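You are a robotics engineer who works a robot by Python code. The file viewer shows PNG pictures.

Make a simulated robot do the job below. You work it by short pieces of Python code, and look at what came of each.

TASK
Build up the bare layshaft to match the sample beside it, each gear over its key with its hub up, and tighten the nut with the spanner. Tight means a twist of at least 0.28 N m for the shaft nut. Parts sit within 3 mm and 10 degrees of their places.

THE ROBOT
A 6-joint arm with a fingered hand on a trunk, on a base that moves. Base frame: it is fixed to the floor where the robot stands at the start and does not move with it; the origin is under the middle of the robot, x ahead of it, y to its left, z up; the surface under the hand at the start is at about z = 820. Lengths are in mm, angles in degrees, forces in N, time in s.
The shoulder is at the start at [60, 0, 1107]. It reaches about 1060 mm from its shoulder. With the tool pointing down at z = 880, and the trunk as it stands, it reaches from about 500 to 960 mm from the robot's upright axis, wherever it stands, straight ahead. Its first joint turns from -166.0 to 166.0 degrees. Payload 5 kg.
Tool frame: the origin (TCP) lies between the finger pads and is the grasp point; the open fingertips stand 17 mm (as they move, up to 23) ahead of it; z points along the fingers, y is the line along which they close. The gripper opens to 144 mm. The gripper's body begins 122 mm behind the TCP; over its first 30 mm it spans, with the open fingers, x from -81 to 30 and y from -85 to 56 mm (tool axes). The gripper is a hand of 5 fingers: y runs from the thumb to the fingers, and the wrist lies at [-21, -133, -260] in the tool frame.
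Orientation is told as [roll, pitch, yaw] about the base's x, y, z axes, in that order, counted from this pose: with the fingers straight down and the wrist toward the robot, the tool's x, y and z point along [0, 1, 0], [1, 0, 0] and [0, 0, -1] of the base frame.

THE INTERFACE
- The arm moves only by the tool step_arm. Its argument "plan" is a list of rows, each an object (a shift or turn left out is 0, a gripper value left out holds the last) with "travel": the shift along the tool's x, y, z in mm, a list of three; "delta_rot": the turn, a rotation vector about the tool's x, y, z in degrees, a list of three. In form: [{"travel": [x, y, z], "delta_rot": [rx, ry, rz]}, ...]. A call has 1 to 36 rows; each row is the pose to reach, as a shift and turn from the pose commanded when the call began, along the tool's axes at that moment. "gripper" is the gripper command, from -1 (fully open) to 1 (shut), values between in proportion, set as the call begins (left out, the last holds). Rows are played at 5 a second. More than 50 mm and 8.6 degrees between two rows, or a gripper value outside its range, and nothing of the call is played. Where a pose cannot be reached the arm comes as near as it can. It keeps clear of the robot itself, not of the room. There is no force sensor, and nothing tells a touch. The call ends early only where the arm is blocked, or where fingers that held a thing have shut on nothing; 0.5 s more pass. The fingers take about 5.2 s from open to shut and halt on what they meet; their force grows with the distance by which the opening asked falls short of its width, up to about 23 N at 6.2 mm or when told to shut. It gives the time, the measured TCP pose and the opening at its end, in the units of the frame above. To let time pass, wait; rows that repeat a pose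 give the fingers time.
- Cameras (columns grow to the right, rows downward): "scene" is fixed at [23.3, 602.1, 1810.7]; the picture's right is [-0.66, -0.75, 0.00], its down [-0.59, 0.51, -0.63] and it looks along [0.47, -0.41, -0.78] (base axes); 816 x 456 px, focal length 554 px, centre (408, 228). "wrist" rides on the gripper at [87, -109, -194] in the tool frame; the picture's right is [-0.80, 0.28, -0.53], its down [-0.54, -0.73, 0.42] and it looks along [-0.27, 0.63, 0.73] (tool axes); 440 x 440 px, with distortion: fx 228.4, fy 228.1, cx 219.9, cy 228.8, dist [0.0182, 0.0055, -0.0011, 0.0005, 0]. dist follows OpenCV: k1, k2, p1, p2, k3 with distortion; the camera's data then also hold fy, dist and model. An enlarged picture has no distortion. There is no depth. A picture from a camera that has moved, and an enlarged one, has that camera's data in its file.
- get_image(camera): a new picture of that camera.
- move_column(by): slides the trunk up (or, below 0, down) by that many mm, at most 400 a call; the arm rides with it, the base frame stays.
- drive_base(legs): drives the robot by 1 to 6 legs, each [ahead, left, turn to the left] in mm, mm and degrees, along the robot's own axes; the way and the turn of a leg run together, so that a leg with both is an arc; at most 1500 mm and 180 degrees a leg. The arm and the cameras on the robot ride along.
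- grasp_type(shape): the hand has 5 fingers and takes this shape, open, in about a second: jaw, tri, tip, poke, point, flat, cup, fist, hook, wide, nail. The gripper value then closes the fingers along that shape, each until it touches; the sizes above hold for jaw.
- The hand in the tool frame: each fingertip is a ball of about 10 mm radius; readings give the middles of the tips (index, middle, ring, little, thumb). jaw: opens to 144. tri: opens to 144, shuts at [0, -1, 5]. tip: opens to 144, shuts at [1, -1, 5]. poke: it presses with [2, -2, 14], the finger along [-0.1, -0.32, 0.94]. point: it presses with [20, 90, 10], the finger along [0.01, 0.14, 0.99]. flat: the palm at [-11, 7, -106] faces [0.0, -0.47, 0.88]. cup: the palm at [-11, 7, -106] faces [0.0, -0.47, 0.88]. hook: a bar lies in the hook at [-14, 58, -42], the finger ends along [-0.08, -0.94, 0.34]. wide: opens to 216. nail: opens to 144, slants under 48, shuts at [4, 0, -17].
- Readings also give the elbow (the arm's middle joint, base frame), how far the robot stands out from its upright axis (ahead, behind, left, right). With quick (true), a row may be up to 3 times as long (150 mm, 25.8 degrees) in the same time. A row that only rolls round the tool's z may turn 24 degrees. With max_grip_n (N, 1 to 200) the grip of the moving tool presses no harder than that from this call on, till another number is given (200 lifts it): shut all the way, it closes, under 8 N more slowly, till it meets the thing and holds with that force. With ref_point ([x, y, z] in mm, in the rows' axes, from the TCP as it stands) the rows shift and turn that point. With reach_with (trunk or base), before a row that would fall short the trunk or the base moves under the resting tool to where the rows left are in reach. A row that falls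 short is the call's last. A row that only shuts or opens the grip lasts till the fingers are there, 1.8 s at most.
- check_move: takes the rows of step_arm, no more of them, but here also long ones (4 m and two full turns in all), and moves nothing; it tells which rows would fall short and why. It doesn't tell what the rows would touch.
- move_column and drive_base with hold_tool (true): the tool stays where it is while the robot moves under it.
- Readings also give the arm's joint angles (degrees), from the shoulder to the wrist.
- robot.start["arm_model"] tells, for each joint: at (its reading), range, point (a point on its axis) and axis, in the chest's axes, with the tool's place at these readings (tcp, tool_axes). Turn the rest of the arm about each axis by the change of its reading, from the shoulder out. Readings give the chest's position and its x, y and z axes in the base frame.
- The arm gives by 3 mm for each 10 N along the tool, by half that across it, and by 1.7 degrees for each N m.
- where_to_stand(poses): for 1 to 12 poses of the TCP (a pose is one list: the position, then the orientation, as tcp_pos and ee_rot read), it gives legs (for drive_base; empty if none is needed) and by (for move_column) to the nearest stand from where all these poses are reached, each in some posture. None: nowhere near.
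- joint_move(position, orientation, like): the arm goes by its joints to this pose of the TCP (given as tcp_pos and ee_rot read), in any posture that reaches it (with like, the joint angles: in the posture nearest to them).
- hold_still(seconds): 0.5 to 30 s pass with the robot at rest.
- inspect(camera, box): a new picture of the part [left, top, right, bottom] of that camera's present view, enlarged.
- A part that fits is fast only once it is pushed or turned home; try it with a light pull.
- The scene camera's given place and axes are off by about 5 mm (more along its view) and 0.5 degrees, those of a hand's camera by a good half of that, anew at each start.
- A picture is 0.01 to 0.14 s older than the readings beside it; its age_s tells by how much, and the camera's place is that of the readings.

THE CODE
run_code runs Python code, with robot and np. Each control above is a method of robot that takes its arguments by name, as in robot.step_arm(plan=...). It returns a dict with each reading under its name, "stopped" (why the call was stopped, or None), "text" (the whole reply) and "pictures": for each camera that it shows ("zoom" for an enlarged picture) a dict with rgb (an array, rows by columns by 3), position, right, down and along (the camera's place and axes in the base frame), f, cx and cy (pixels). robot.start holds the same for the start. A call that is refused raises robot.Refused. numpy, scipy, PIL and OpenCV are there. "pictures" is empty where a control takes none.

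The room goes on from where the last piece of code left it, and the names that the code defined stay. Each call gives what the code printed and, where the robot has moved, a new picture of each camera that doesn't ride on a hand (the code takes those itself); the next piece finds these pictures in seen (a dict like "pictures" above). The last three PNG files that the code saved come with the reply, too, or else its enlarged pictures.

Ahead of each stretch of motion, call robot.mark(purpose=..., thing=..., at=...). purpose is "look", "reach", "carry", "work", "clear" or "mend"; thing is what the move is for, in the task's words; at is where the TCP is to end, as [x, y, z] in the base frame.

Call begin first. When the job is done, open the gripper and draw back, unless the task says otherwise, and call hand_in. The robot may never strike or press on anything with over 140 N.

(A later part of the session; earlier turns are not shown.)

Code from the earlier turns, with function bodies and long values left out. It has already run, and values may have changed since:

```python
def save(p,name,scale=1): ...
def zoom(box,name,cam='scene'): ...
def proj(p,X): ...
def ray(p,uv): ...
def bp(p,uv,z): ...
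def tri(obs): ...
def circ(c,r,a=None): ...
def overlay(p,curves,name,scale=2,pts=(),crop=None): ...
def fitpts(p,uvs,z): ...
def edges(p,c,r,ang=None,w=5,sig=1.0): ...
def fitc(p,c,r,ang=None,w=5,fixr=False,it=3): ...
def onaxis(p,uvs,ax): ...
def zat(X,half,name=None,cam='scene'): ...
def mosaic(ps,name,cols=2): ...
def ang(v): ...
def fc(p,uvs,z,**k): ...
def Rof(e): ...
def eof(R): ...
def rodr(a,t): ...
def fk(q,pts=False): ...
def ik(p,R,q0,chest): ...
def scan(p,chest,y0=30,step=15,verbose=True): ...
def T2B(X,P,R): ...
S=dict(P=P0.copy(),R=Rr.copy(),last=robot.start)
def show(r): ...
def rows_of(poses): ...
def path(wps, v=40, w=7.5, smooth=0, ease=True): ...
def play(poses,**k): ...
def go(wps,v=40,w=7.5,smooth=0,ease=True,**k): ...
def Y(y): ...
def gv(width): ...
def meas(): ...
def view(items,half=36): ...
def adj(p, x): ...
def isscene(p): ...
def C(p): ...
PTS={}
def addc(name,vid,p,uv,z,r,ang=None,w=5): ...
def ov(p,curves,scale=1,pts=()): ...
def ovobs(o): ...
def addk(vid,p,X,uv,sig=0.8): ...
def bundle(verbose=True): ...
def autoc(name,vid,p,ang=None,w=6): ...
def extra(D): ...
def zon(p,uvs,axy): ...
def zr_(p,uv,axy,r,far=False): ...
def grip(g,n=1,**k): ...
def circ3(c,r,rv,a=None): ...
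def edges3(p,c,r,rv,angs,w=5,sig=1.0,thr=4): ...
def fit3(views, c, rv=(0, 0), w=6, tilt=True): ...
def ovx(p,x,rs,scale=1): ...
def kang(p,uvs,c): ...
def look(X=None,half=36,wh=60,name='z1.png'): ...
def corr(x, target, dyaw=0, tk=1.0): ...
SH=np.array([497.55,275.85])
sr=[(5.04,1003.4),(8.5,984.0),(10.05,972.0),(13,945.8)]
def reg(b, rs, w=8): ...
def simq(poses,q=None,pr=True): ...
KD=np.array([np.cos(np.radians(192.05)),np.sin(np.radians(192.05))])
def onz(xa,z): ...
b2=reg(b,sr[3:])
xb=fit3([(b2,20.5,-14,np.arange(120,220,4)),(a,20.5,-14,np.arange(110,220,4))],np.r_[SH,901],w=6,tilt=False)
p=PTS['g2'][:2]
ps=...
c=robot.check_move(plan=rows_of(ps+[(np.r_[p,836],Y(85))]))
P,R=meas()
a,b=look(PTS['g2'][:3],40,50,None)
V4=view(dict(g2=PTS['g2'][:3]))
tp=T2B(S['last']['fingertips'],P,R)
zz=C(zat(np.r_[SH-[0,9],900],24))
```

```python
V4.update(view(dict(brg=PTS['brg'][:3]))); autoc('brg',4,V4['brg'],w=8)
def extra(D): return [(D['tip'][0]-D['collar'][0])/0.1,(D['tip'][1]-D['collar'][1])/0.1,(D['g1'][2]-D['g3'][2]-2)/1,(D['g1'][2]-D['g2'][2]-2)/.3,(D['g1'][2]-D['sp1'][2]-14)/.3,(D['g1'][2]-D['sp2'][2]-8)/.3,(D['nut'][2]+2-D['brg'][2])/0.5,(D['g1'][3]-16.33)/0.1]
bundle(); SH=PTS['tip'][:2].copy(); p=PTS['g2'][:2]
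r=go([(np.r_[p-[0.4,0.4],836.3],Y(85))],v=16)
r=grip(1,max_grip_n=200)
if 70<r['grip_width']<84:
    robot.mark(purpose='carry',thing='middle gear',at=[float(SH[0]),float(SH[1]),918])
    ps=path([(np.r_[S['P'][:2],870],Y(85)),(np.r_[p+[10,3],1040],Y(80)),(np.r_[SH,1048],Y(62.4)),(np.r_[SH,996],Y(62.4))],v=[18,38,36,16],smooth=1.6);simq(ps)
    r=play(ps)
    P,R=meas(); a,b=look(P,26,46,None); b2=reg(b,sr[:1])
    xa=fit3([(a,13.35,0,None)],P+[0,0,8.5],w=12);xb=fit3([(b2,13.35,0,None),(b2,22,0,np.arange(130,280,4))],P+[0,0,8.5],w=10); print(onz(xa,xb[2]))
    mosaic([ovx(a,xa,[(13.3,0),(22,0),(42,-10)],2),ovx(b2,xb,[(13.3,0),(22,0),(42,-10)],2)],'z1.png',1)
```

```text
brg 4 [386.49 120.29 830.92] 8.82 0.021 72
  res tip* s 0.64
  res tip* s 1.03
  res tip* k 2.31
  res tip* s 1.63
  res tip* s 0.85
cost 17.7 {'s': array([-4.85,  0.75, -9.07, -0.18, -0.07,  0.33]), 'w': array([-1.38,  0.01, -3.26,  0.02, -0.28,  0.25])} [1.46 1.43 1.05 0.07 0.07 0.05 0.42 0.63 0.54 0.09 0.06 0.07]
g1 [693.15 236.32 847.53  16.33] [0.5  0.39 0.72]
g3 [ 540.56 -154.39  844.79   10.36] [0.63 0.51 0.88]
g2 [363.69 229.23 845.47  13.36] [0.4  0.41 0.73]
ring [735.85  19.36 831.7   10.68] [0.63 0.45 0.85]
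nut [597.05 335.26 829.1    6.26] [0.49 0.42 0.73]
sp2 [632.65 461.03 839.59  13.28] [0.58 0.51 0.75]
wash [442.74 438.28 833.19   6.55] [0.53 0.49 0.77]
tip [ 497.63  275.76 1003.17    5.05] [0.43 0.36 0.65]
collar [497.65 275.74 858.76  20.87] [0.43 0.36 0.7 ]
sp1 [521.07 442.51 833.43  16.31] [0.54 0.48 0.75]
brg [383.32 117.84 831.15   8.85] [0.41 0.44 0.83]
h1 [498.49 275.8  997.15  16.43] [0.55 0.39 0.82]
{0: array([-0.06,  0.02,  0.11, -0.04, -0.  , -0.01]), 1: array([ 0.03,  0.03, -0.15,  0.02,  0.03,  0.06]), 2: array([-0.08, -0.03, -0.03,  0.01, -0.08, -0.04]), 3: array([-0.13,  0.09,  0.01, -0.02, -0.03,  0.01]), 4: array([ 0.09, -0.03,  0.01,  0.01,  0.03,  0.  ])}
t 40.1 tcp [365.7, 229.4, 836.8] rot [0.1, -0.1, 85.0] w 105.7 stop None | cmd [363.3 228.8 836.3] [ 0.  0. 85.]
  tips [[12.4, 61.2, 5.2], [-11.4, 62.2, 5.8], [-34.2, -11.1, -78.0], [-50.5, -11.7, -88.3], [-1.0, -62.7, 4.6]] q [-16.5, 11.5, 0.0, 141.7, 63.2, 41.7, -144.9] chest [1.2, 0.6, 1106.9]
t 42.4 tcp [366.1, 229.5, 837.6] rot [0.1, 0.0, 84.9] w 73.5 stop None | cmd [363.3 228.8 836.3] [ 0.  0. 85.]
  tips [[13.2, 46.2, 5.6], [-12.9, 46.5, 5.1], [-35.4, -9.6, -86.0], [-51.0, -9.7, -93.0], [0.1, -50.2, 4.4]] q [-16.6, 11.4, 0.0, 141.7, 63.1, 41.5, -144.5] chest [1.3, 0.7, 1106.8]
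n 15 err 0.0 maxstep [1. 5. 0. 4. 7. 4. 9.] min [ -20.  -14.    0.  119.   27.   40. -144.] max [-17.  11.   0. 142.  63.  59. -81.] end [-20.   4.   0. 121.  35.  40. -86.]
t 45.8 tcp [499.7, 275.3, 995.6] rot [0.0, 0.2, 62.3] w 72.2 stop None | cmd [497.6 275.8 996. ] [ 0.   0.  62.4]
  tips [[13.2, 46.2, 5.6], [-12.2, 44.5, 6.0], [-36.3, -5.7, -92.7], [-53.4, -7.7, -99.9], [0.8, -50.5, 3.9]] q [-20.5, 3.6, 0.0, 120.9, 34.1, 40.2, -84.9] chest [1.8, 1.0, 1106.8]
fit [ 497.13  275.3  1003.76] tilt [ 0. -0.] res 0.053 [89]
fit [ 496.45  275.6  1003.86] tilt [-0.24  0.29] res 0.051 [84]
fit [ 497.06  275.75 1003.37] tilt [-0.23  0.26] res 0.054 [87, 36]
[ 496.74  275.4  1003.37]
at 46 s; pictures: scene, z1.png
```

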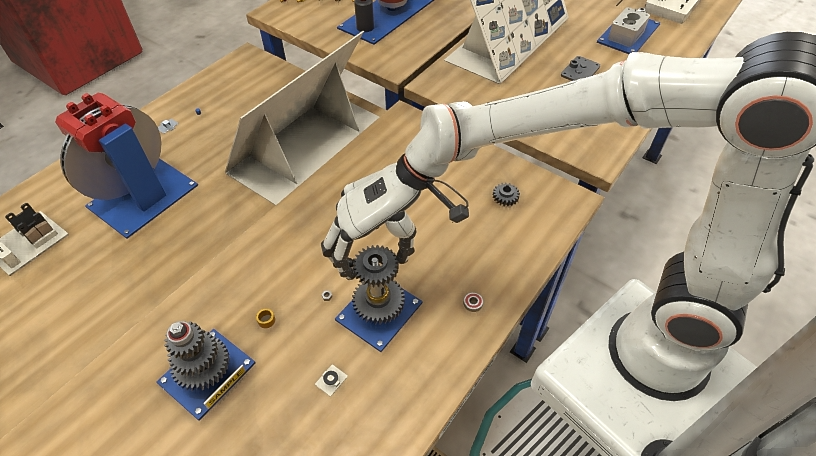

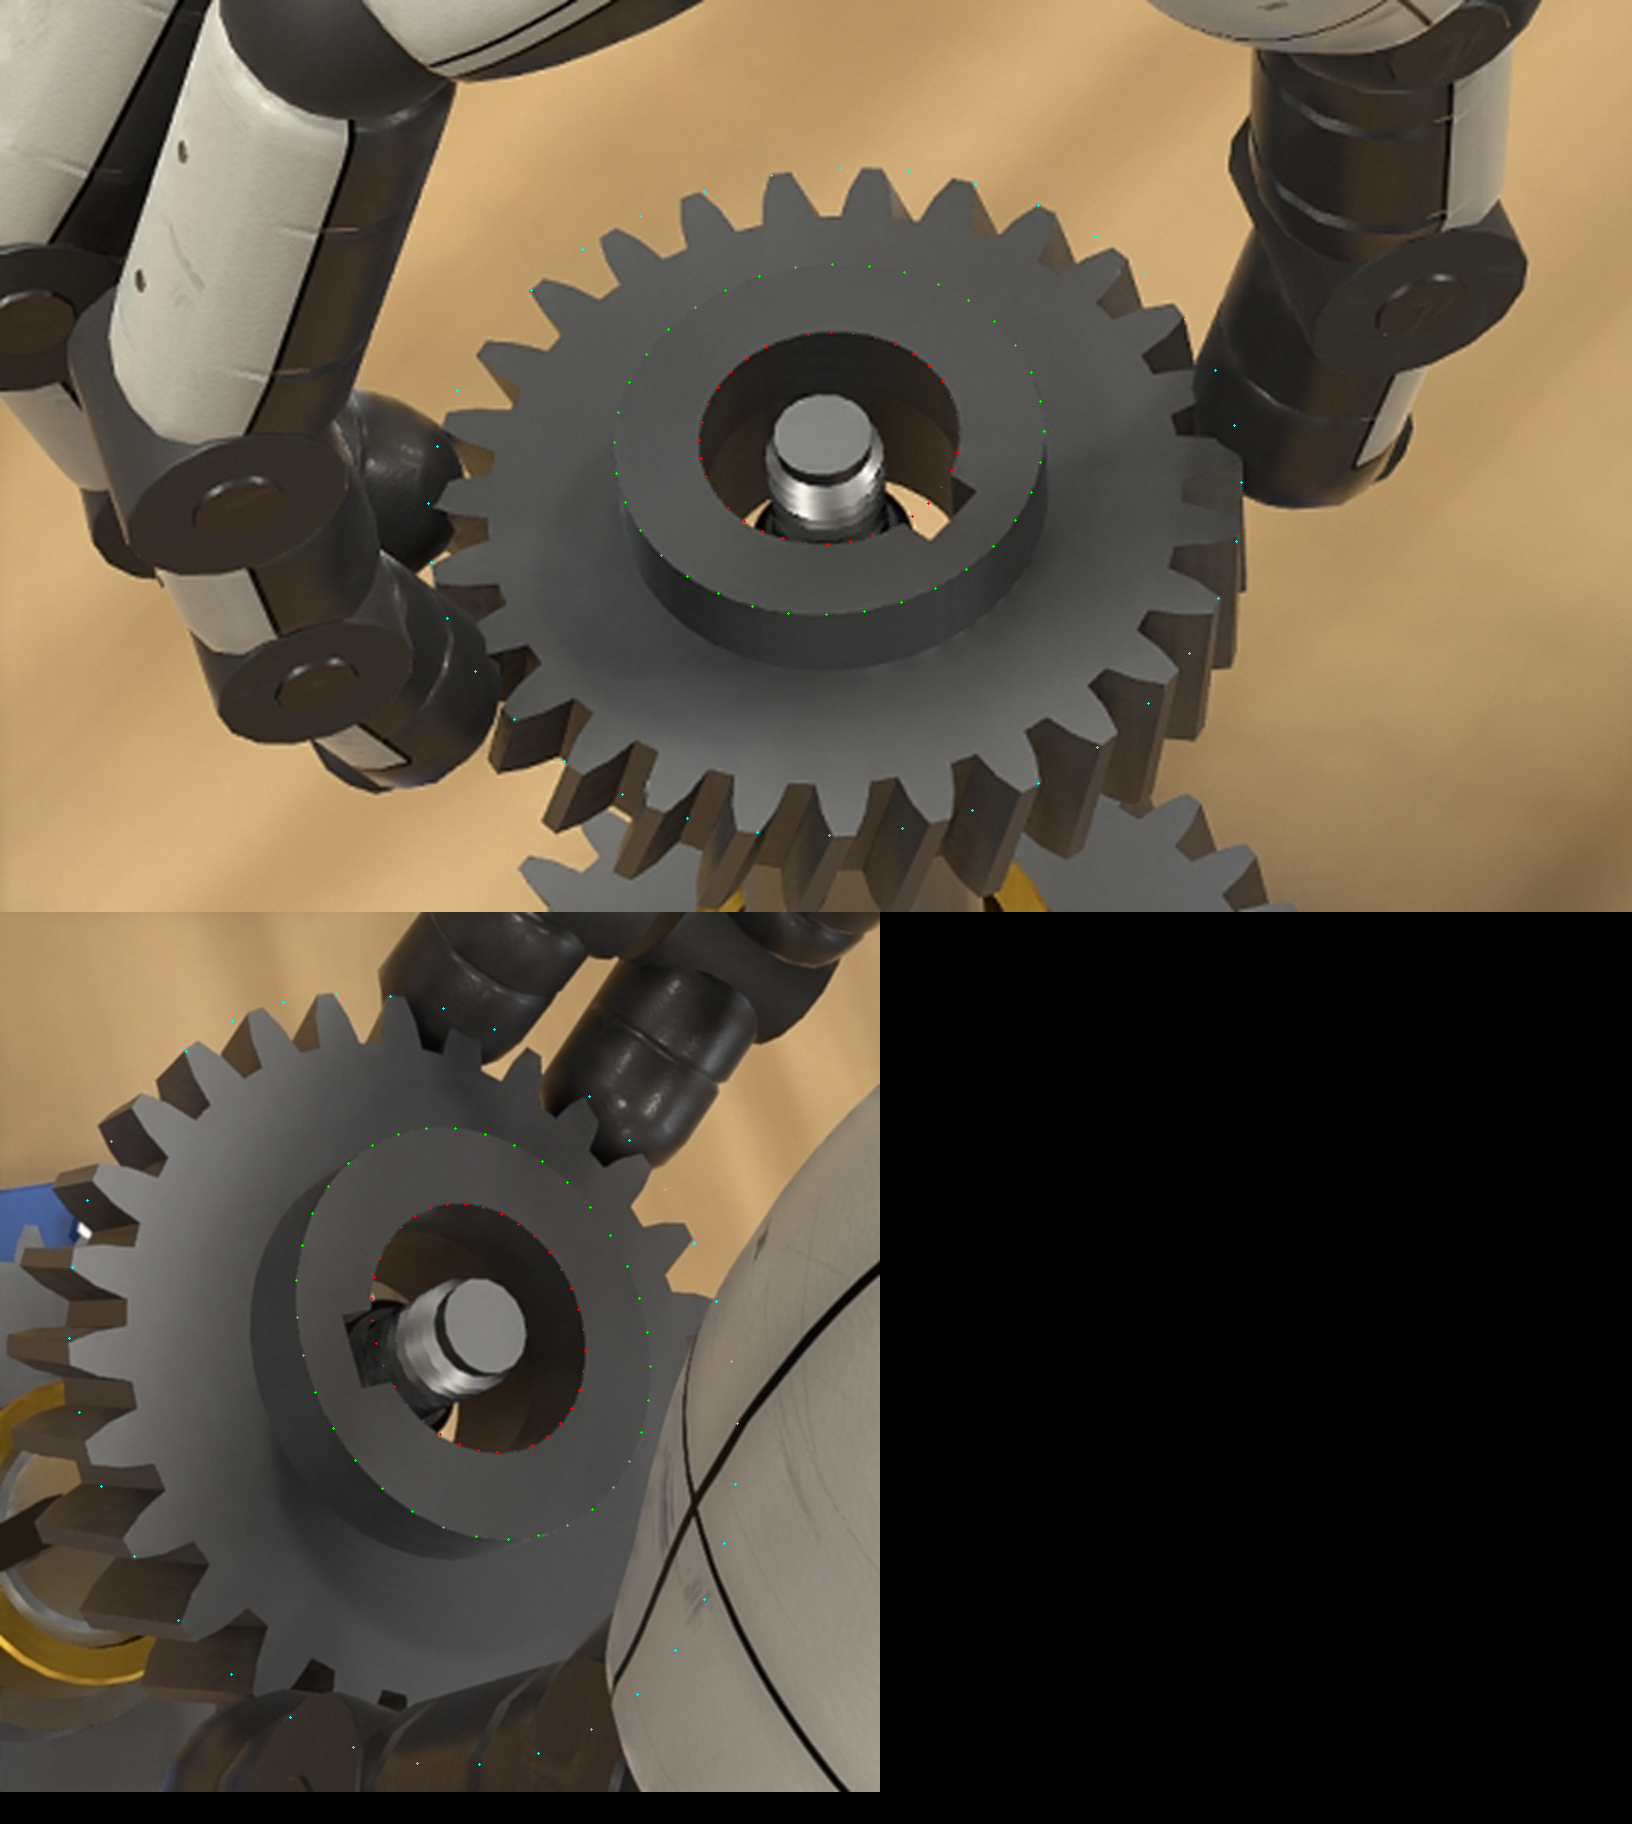

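```python
ka=kang(a,[(487.5,245.5),(465.5,270.5)],xa);kb=kang(b2,[(171.5,202.5),(182,237.5)],xb);print(ka,kb)
x=np.r_[(onz(xa,xb[2])+xb[:3])/2,(xa[3:]+xb[3:])/2]
r=go([corr(x,np.r_[SH,951+26],192.05-(ka+kb)/2)],v=10)
def held(rb,ztop,extra=(),rs=None,w=8,half=24,wh=46,spread=120):
    global a,b,b2,xa,xb,P,R
    P,R=meas(); a,b=look(np.r_[SH,ztop],half,wh,None); b2=reg(b,rs if rs else [s for s in sr if s[1]>ztop+2])
    az=ang(b['position'][:2]-SH)
    xa=fit3([(a,rb,0,np.arange(145-spread,145+spread,4))],np.r_[SH,ztop],w=w)
    xb=fit3([(b2,rb,0,np.arange(az-spread,az+spread,4))]+[(b2,r_,dz,np.arange(az-70,az+50,4)) for r_,dz in extra],np.r_[SH,ztop],w=w)
    x=np.r_[(onz(xa,xb[2])+xb[:3])/2,(xa[3:]+xb[3:])/2]; print('scene',onz(xa,xb[2])[:2]-SH,'wrist',xb[:2]-SH,'z',x[2],'tilt',x[3:])
    mosaic([ovx(a,xa,[(rb,0)]+list(extra),2),ovx(b2,xb,[(rb,0)]+list(extra),2)],'z1.png',1); return x
x=held(13.35,977,[(22,0)])
```

```text
191.38204426858331 191.57600004574996
t 46.9 tcp [498.6, 276.4, 969.1] rot [-0.4, -0.2, 62.8] w 72.2 stop None | cmd [498.4 276.  969.6] [-0.1 -0.3 63. ]
  tips [[13.2, 46.2, 5.6], [-12.2, 44.5, 6.0], [-36.3, -5.7, -92.7], [-53.4, -7.7, -99.9], [0.8, -50.5, 3.9]] q [-20.4, 5.9, 0.0, 122.5, 40.0, 37.3, -90.6] chest [1.8, 1.0, 1106.8]
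fit [ 496.96  274.74 1004.05] tilt [-0.  0.] res 0.057 [78, 48]
fit [496.9  276.67 978.56] tilt [0.27 0.64] res 0.042 [51]
fit [497.97 276.82 977.24] tilt [0.36 0.21] res 0.049 [57, 30]
scene [0.01 0.39] wrist [0.33 1.06] z 977.2398980057271 tilt [0.31 0.43]
at 47 s; pictures: scene, z1.png
```

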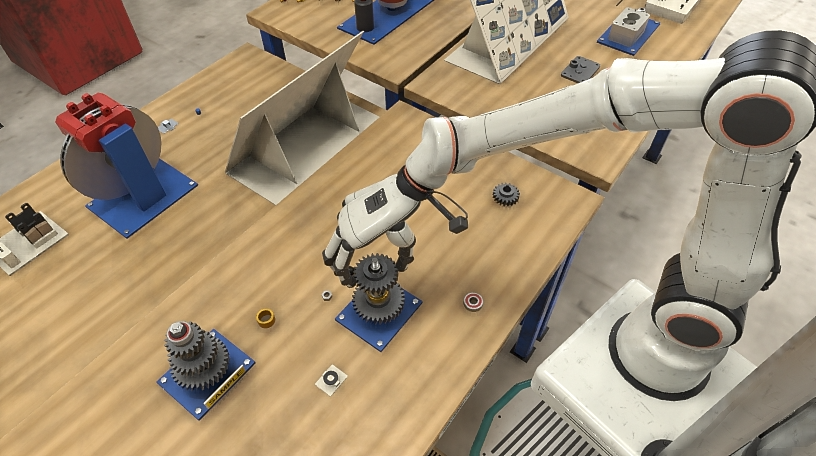

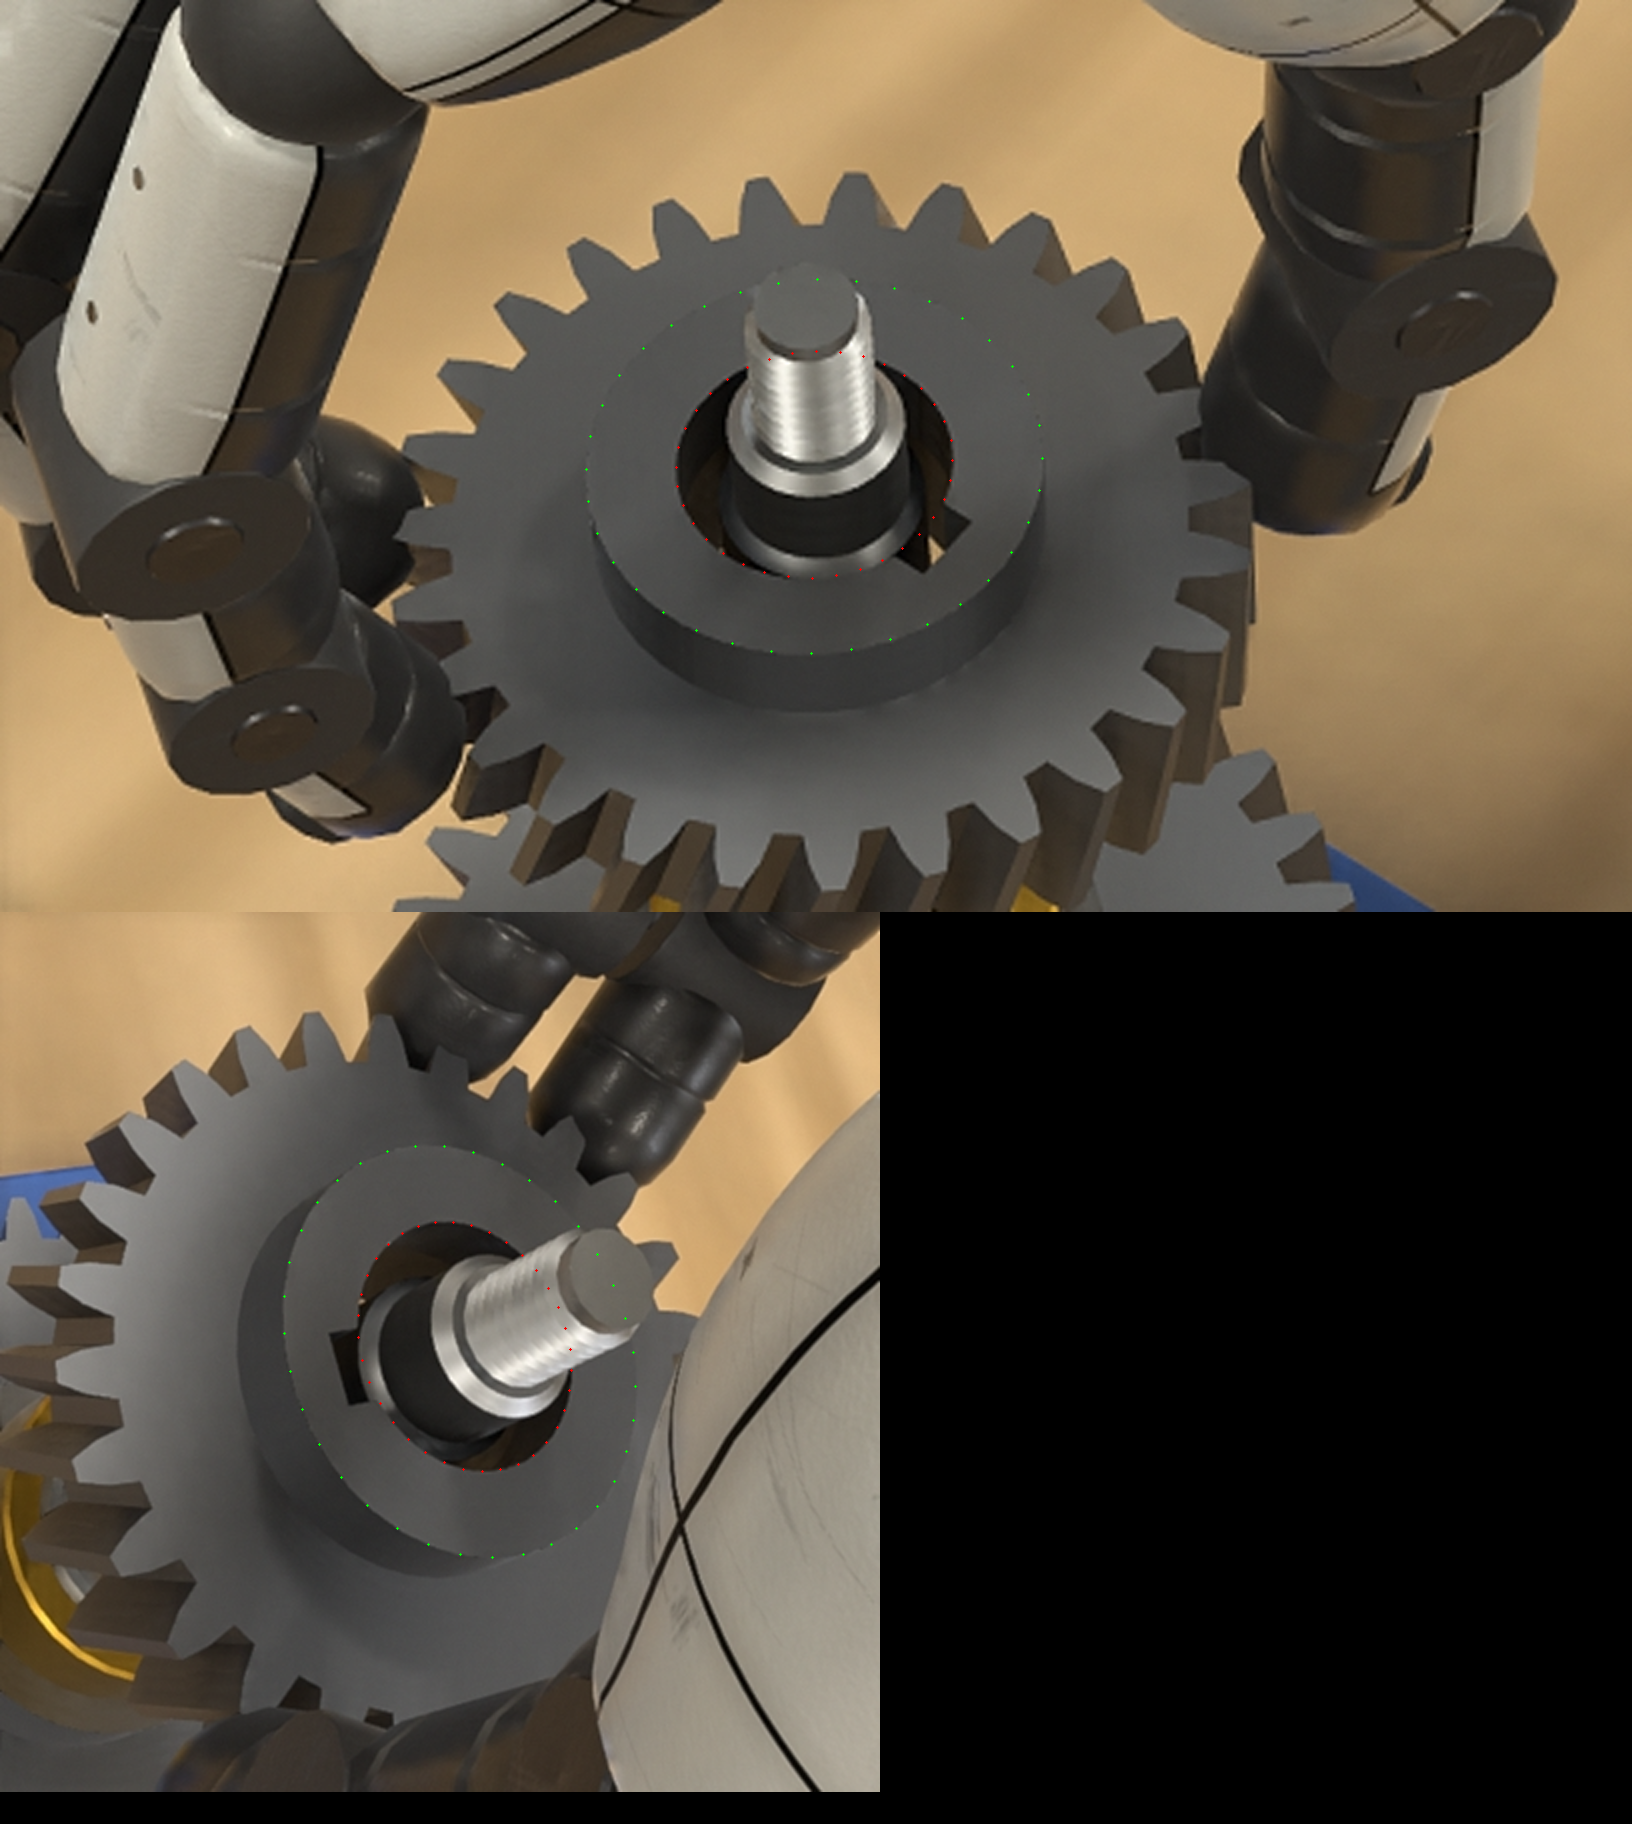

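```python
r=go([corr(x,np.r_[SH,942+26],0,0.6),corr(x,np.r_[SH,901+26],0,0.6)],v=[4,6])
P,R=meas(); a,b=look(np.r_[SH,935],26,50,None); b2=reg(b,sr[2:])
x=fit3([(a,22,0,np.arange(80,220,4)),(b2,22,0,np.arange(130,260,4))],np.r_[SH,927],w=8,tilt=False)
mosaic([ovx(q,np.r_[SH,927,0,0],[(13.3,0),(22,0),(42,-10)],1) for q in (a,b2)],'z1.png',2)
```

```text
t 49.5 tcp [500.1, 276.3, 918.2] rot [-0.4, -0.2, 62.8] w 71.7 stop None | cmd [498.3 275.2 919.4] [-0.4 -0.3 63. ]
  tips [[13.2, 46.2, 5.6], [-12.2, 44.5, 6.0], [-36.3, -5.7, -92.7], [-53.4, -7.7, -99.9], [-0.2, -51.3, 3.8]] q [-20.3, 11.1, 0.0, 124.6, 51.8, 32.3, -101.3] chest [1.9, 1.0, 1106.8]
fit [ 496.69  274.29 1003.73] tilt [ 0. -0.] res 0.004 [34, 48]
fit [497.2  275.7  927.72] tilt [-0. -0.] res 0.078 [35, 32]
at 50 s; pictures: scene, z1.png
```

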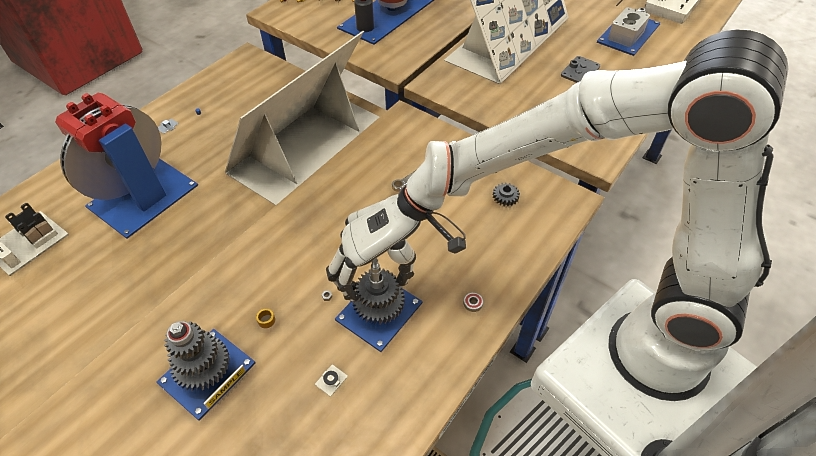

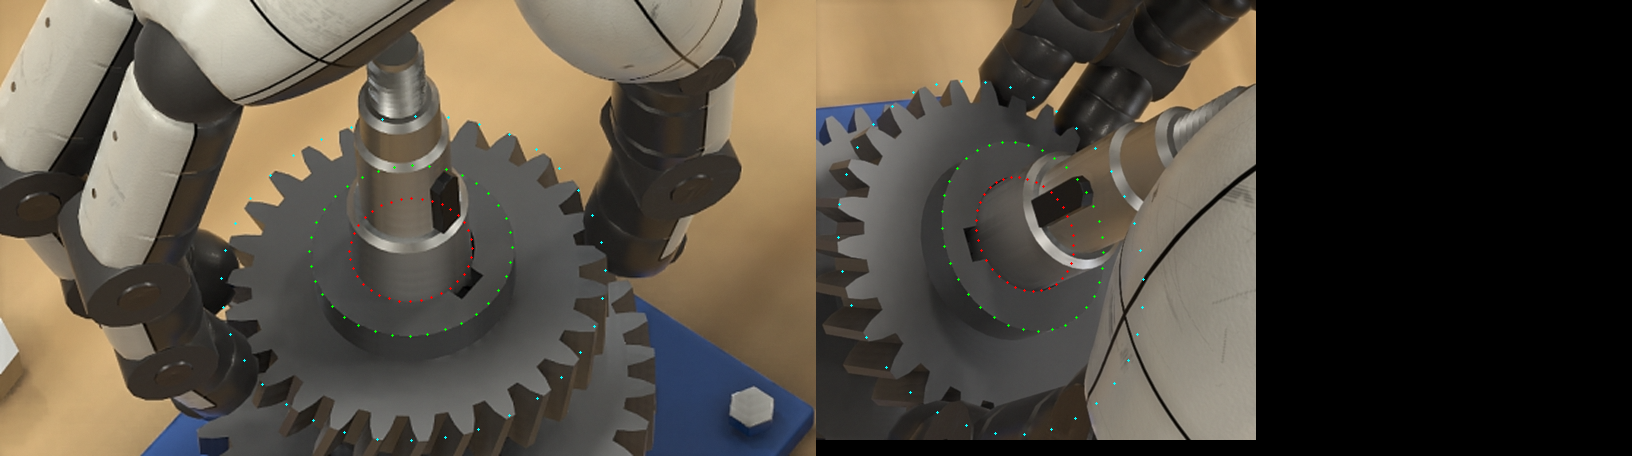

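```python
robot.mark(purpose='clear',thing='middle gear',at=[float(SH[0]),float(SH[1]),1040])
r=grip(gv(92))
p=PTS['sp2'][:2]
robot.mark(purpose='reach',thing='narrow spacer',at=[float(p[0]),float(p[1]),838])
ps=path([(np.r_[S['P'][:2],1048],Y(62)),(np.r_[p-[15,25],1020],Y(60)),(np.r_[p,930],Y(60)),(np.r_[p,862],Y(60))],v=[35,42,42,28],smooth=1.6);Q=simq(ps);print(Q.round(0))
```

```text
t 51.0 tcp [500.1, 276.5, 918.3] rot [-0.3, -0.2, 62.8] w 92.4 stop None | cmd [498.3 275.2 919.4] [-0.4 -0.3 63. ]
  tips [[12.2, 56.1, 6.3], [-11.8, 55.8, 6.3], [-34.8, -8.8, -82.8], [-52.0, -11.3, -91.7], [0.1, -58.2, 4.0]] q [-20.3, 11.1, 0.0, 124.6, 51.7, 32.4, -101.2] chest [1.6, 0.9, 1106.8]
n 15 err 0.0 maxstep [3. 6. 0. 7. 7. 4. 7.] min [ -33.    1.    0.   83.   19.   29. -101.] max [-20.  43.   0. 125.  52.  45. -59.] end [-33.  43.   0.  84.  34.  29. -69.]
[[ -20.   11.    0.  125.   52.   32. -101.]
 [ -20.   10.    0.  125.   49.   33.  -99.]
 [ -20.    7.    0.  123.   42.   36.  -92.]
 [ -20.    4.    0.  121.   35.   40.  -86.]
 [ -21.    1.    0.  119.   29.   44.  -81.]
 [ -22.    3.    0.  115.   26.   45.  -77.]
 [ -25.    8.    0.  109.   25.   44.  -73.]
 [ -27.   14.    0.  103.   23.   43.  -68.]
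 [ -29.   19.    0.   96.   21.   42.  -64.]
 [ -31.   25.    0.   89.   19.   43.  -60.]
 [ -32.   30.    0.   85.   19.   41.  -59.]
 [ -32.   34.    0.   84.   22.   37.  -60.]
 [ -33.   38.    0.   83.   26.   34.  -62.]
 [ -33.   40.    0.   84.   29.   32.  -65.]
 [ -33.   42.    0.   84.   33.   29.  -67.]
 [ -33.   43.    0.   84.   34.   29.  -69.]]
at 51 s; pictures: scene
```

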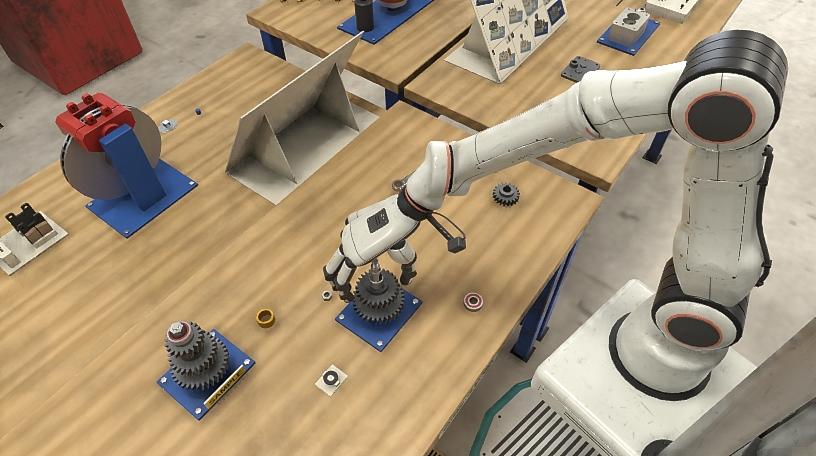

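```python
pp=p-1.0*Y(60)[:2,1]
ps=path([(np.r_[S['P'][:2],1048],Y(62)),(np.r_[pp-[15,25],1020],Y(60)),(np.r_[pp,930],Y(60)),(np.r_[pp,868],Y(60)),(np.r_[pp,838],Y(60))],v=[35,42,42,30,14],smooth=1.6)
r=play(ps,gripper=gv(54))
r=grip(1,max_grip_n=14)
a,b=look(PTS['sp2'][:3],24,40,'z1.png')
```

```text
t 54.8 tcp [633.7, 458.6, 837.3] rot [-0.1, 0.3, 60.2] w 53.8 stop None | cmd [632.1 460.2 838. ] [ 0.  0. 60.]
  tips [[12.4, 36.3, 5.4], [-11.7, 37.8, 5.1], [-34.7, -10.0, -78.2], [-50.9, -11.9, -88.2], [0.3, -38.1, 4.2]] q [-32.5, 45.2, 0.0, 83.9, 37.2, 27.1, -71.4] chest [1.4, 0.6, 1107.1]
t 57.3 tcp [633.9, 458.7, 837.7] rot [-0.1, 0.0, 60.3] w 25.7 stop None | cmd [632.1 460.2 838. ] [ 0.  0. 60.]
  tips [[11.3, 22.2, 5.8], [-12.9, 20.5, 4.7], [-34.4, -9.7, -86.9], [-50.8, -10.1, -95.7], [0.2, -25.3, 3.9]] q [-32.4, 45.2, 0.0, 84.0, 37.9, 27.0, -72.0] chest [1.3, 0.6, 1107.0]
at 57 s; pictures: scene, z1.png
```

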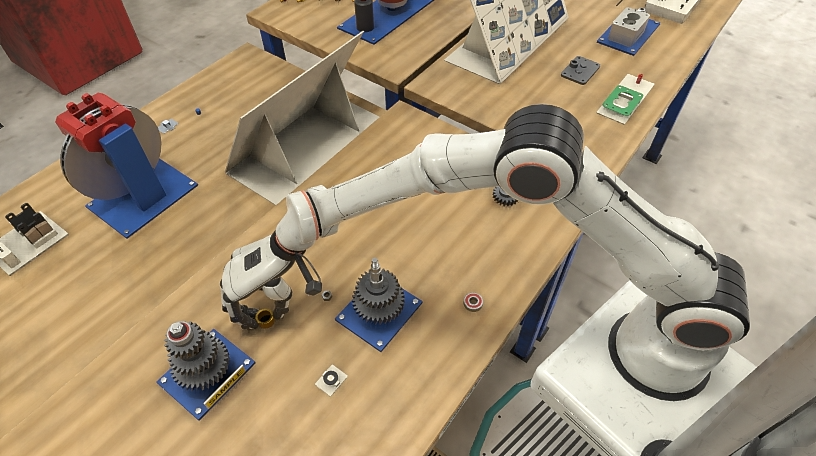

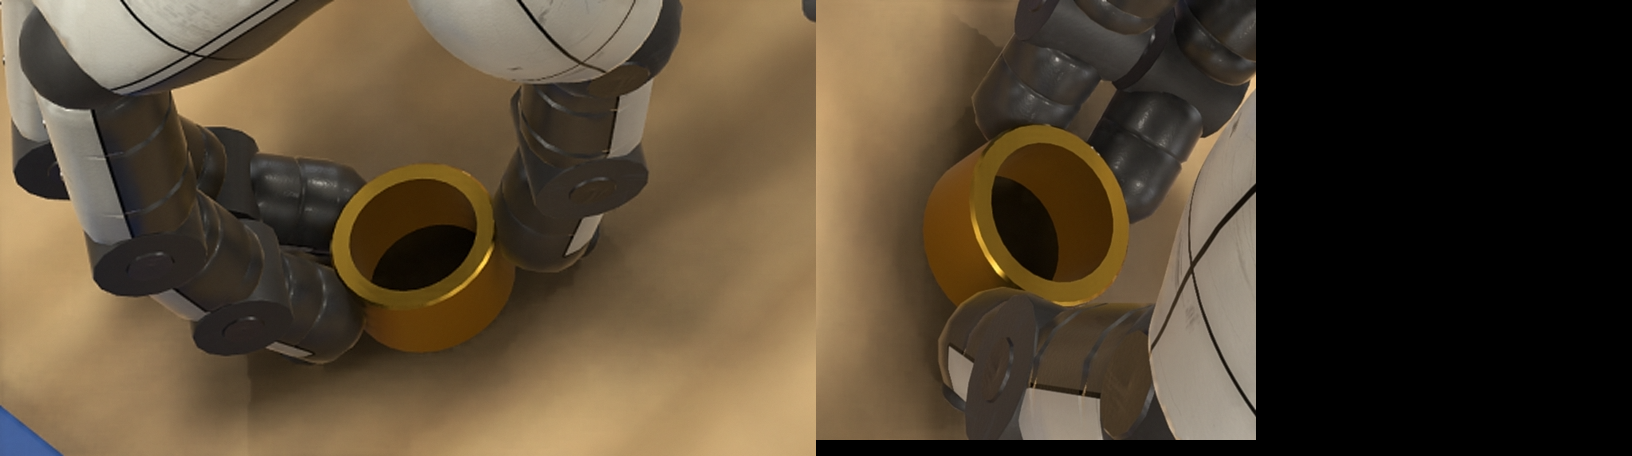

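```python
robot.mark(purpose='carry',thing='narrow spacer',at=[float(SH[0]),float(SH[1]),945])
ps=path([(np.r_[S['P'][:2],880],Y(60)),(np.r_[p-[40,55],1040],Y(58)),(np.r_[SH,1048],Y(56)),(np.r_[SH,996],Y(56))],v=[25,42,38,18],smooth=1.6);simq(ps)
r=play(ps)
x=held(13.3,998,[(17.5,-20)],rs=sr[:1],w=14)
```

```text
n 15 err 0.0 maxstep [2. 5. 0. 6. 4. 3. 3.] min [-33.  -1.   0.  84.  18.  27. -76.] max [-22.  45.   0. 123.  38.  42. -58.] end [-22.   2.   0. 123.  34.  35. -76.]
t 60.8 tcp [497.9, 275.9, 994.8] rot [0.1, 0.2, 56.2] w 26.1 stop None | cmd [497.6 275.8 996. ] [ 0.  0. 56.]
  tips [[11.3, 22.2, 5.8], [-12.9, 20.5, 4.7], [-35.9, -6.0, -93.1], [-53.1, -7.3, -101.5], [0.2, -25.3, 3.9]] q [-21.9, 2.0, 0.0, 122.8, 33.2, 35.2, -75.7] chest [1.2, 1.5, 1107.9]
fit [ 495.84  274.31 1003.82] tilt [ 0. -0.] res 0.048 [85]
fit [ 440.69  314.93 1094.51] tilt [-3.8   6.78] res 0.045 [45]
fit [497.37 277.8  997.38] tilt [-0.2  -0.99] res 0.054 [56, 25]
scene [-0.64 -0.46] wrist [-0.26  2.04] z 997.3820153734376 tilt [-2.   2.9]
at 61 s; pictures: scene, z1.png
```

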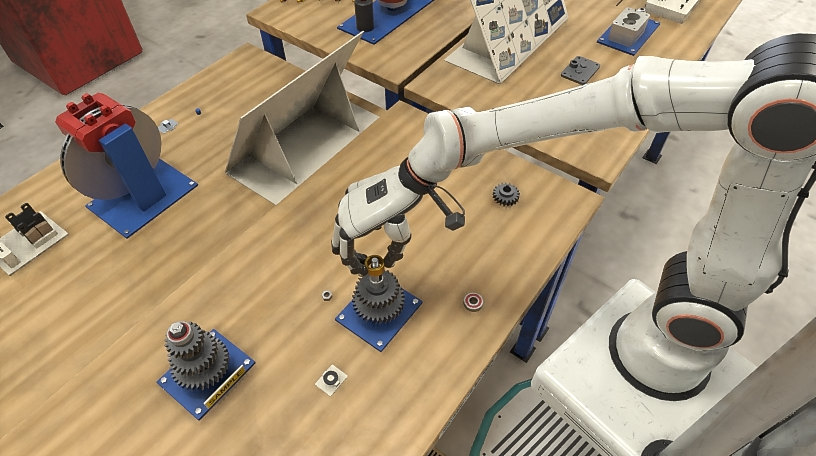

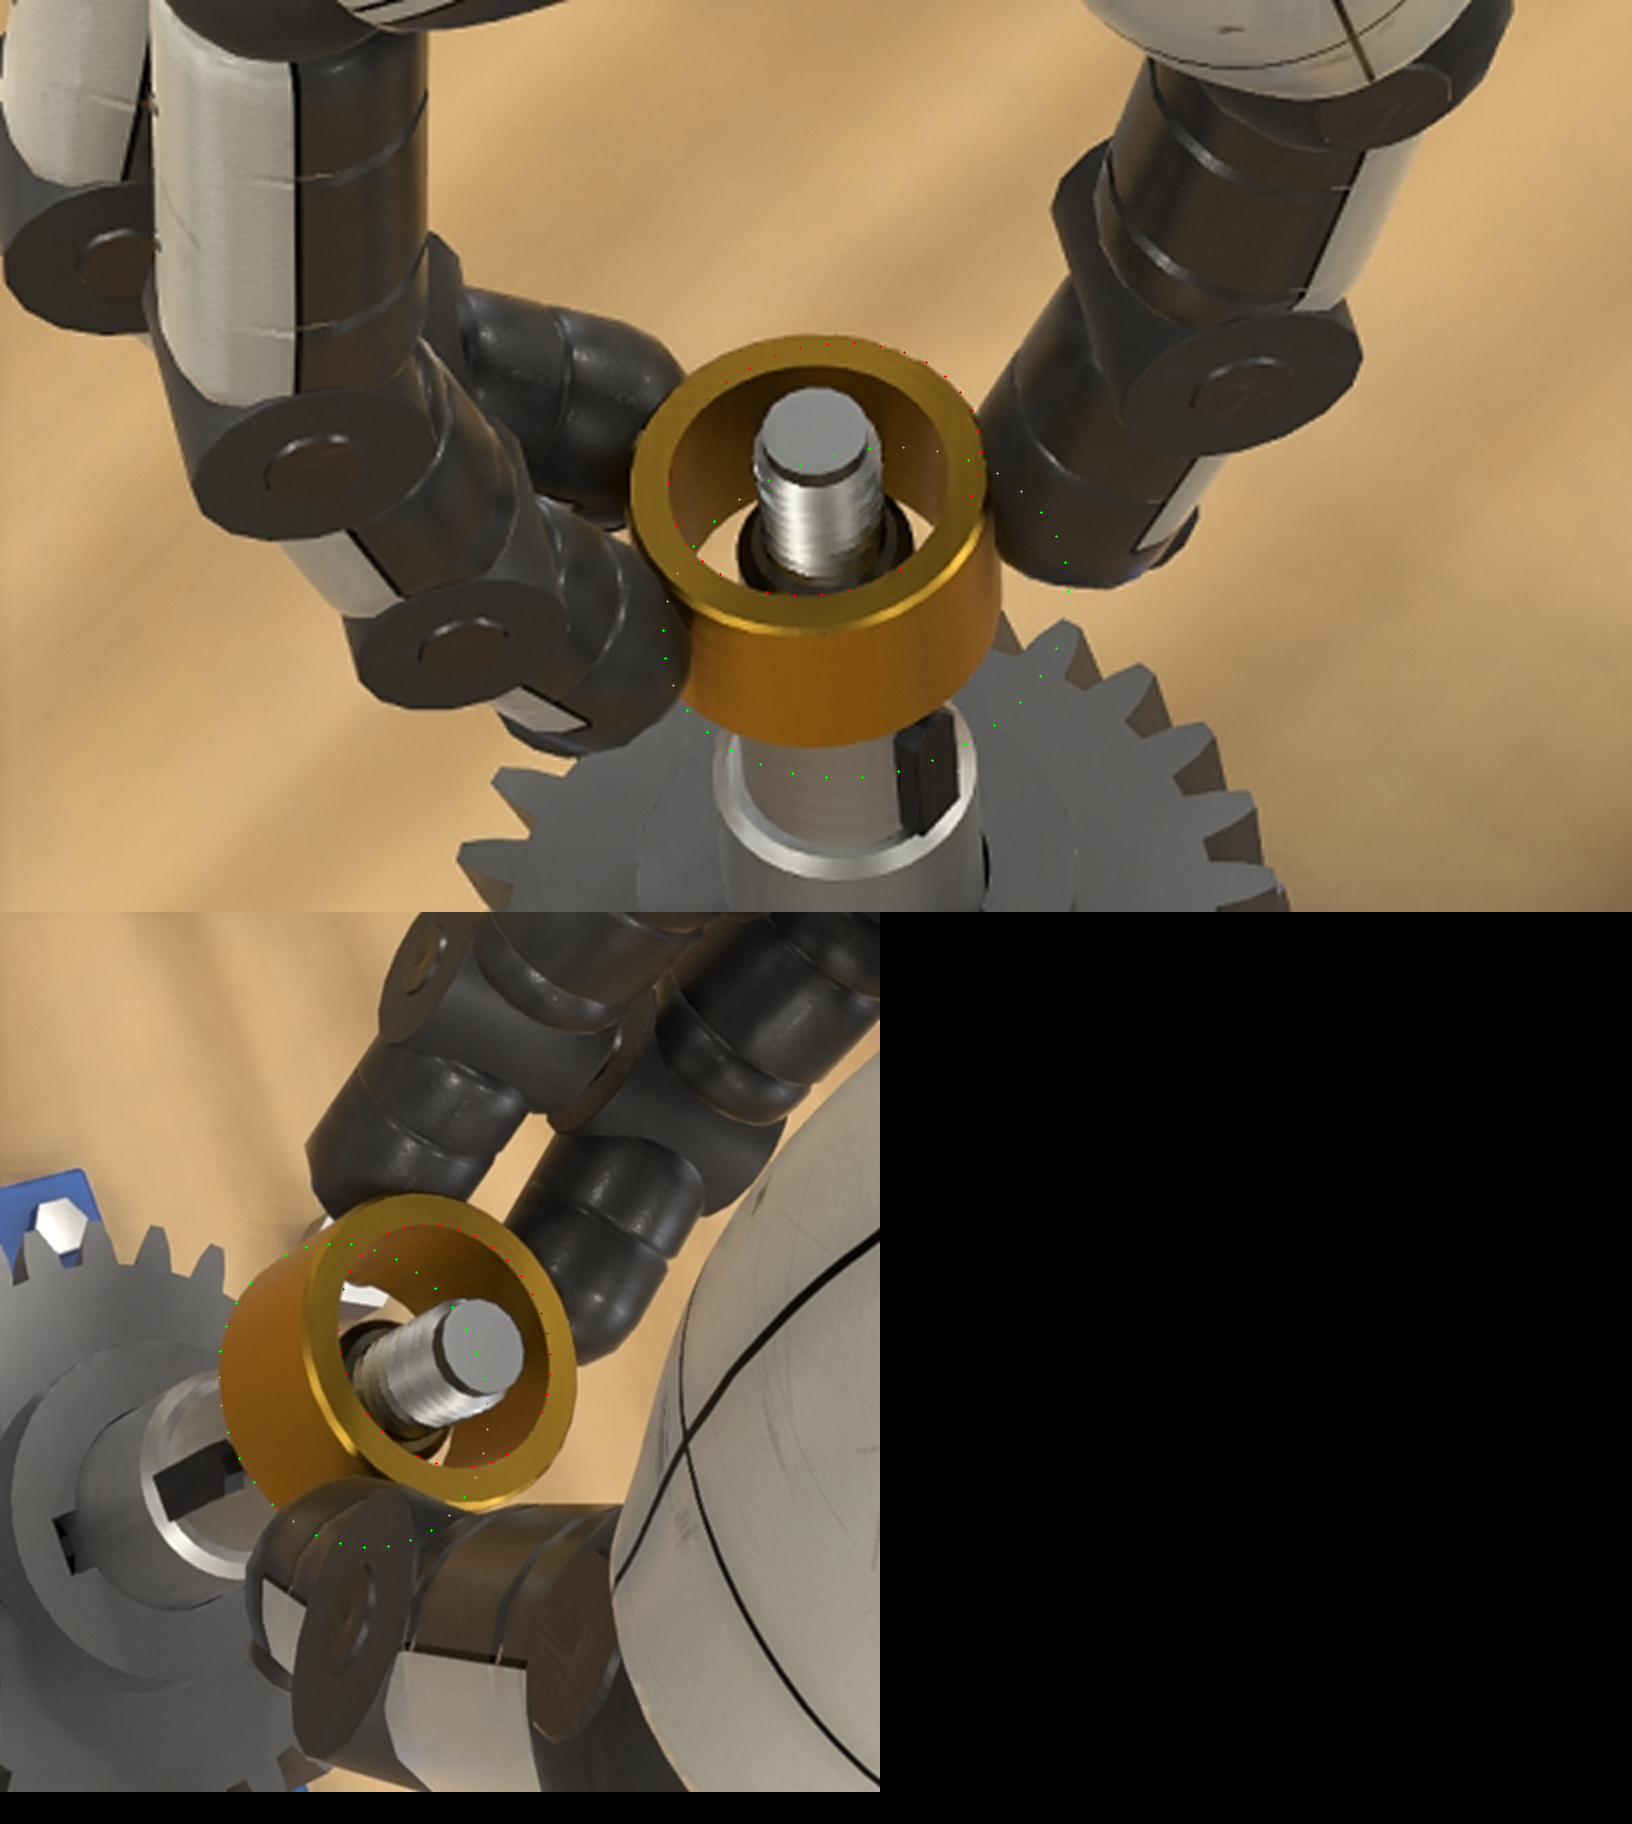

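```python
def held(rb,ztop,extra=(),rs=None,w=8,half=24,wh=46,spread=120,scene=True,c0=None,sc=1):
    global a,b,b2,xa,xb,P,R
    P,R=meas(); a,b=look(np.r_[SH,ztop],half,wh,None); b2=reg(b,rs if rs else [s for s in sr if s[1]>ztop+2]) if rs!=0 else b
    az=ang(b['position'][:2]-SH)
    vb=[(b2,rb,0,np.arange(az-spread,az+spread,4))]+[(b2,r_,dz,np.arange(az-70,az+30,4)) for r_,dz in extra]
    xb=fit3(vb,np.r_[SH,ztop] if c0 is None else c0,w=w); x=xb; xa=xb
    if scene:
        xa=fit3([(a,rb,0,np.arange(145-spread,145+spread,4))]+[(a,r_,dz,np.arange(115,215,4)) for r_,dz in extra],xb[:3],xb[3:],w=5)
        x=np.r_[(onz(xa,xb[2])+xb[:3])/2,(xa[3:]+xb[3:])/2]
    print('scene',onz(xa,xb[2])[:2]-SH,'wrist',xb[:2]-SH,'z',round(x[2],2),'tilt',x[3:])
    mosaic([ovx(a,xa,[(rb,0)]+list(extra),sc),ovx(b2,xb,[(rb,0)]+list(extra),sc)],'z1.png',2 if sc==1 else 1); return x
x=held(13.3,997.4,[(17.5,-20)],rs=sr[:1],c0=xb[:3])
if abs(xa[2]-xb[2])<6 and np.abs(x[3:]).max()<3:
    r=go([corr(x,np.r_[SH+1.4*KD,972+20]),corr(x,np.r_[SH+1.4*KD,962+20]),corr(x,np.r_[SH+0.3*KD,951+20])],v=[5,6,6])
    x=held(13.3,971,[(17.5,-20)],spread=100)
```

```text
fit [ 495.83  274.31 1003.84] tilt [0. 0.] res 0.041 [84]
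fit [497.52 277.83 997.13] tilt [-0.2  -0.88] res 0.057 [58, 25]
fit [496.59 277.57 998.2 ] tilt [-1.41 -0.82] res 0.048 [56, 25]
scene [-0.43  1.38] wrist [-0.11  2.07] z 997.13 tilt [-0.8  -0.85]
t 62.5 tcp [499.0, 275.6, 969.2] rot [1.1, -0.2, 55.9] w 26.3 stop None | cmd [497.6 274.  969.8] [ 1.2 -0.2 56. ]
  tips [[11.3, 22.2, 5.8], [-12.9, 20.5, 4.7], [-35.9, -6.0, -93.1], [-53.1, -7.3, -101.5], [0.2, -25.3, 3.9]] q [-21.0, 4.7, 0.0, 124.2, 40.5, 32.9, -82.0] chest [1.3, 1.5, 1107.9]
fit [ 497.34  275.91 1004.4 ] tilt [0. 0.] res 0.053 [84, 48]
fit [498.39 275.96 971.73] tilt [ 1.03 -0.36] res 0.045 [48, 24]
fit [496.44 276.99 974.73] tilt [-0.73 -0.27] res 0.049 [49, 25]
scene [0.49 0.05] wrist [0.76 0.21] z 971.73 tilt [ 0.15 -0.31]
at 63 s; pictures: scene, z1.png
```

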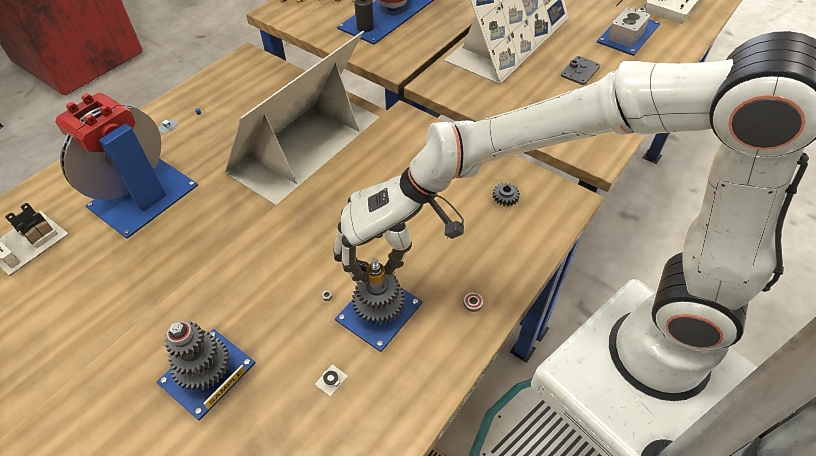

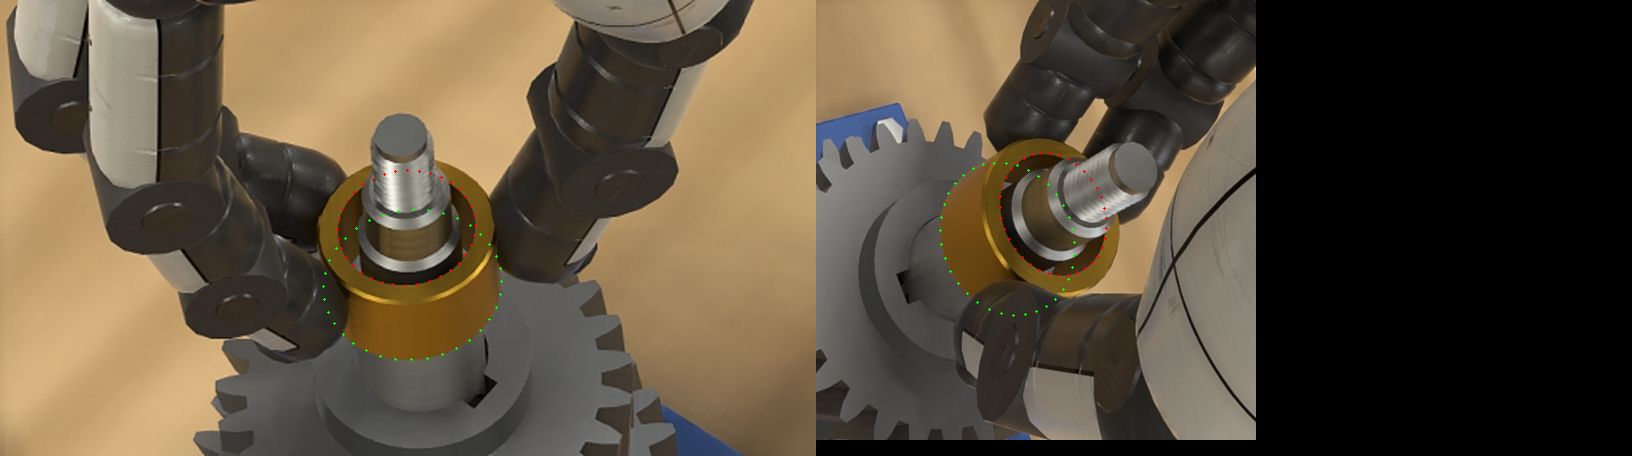

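```python
r=go([corr(x,np.r_[SH,963]),corr(x,np.r_[SH,947])],v=[4,6])
x=held(13.3,947,[(17.5,-20)],spread=80,rs=sr[1:3],w=5)
```

```text
t 64.2 tcp [499.5, 274.8, 945.3] rot [1.2, 0.2, 55.7] w 26.0 stop None | cmd [497.  273.9 945.1] [ 1.3  0.1 56. ]
  tips [[11.3, 22.2, 5.8], [-12.5, 19.8, 5.0], [-35.9, -6.0, -93.1], [-53.1, -7.3, -101.5], [0.2, -25.3, 3.9]] q [-21.2, 7.1, 0.0, 125.1, 45.2, 30.4, -86.0] chest [1.3, 1.6, 1108.0]
fit [ 497.45  274.35 1004.17] tilt [-0.  0.] res 0.05 [47, 48]
fit [495.27 274.9  951.11] tilt [ 0.32 -1.81] res 0.047 [38, 24]
fit [516.13 261.4  911.83] tilt [6.8  2.94] res 0.074 [32, 25]
scene [-2.95  0.76] wrist [-2.36 -0.85] z 951.11 tilt [3.56 0.56]
at 64 s; pictures: scene, z1.png
```

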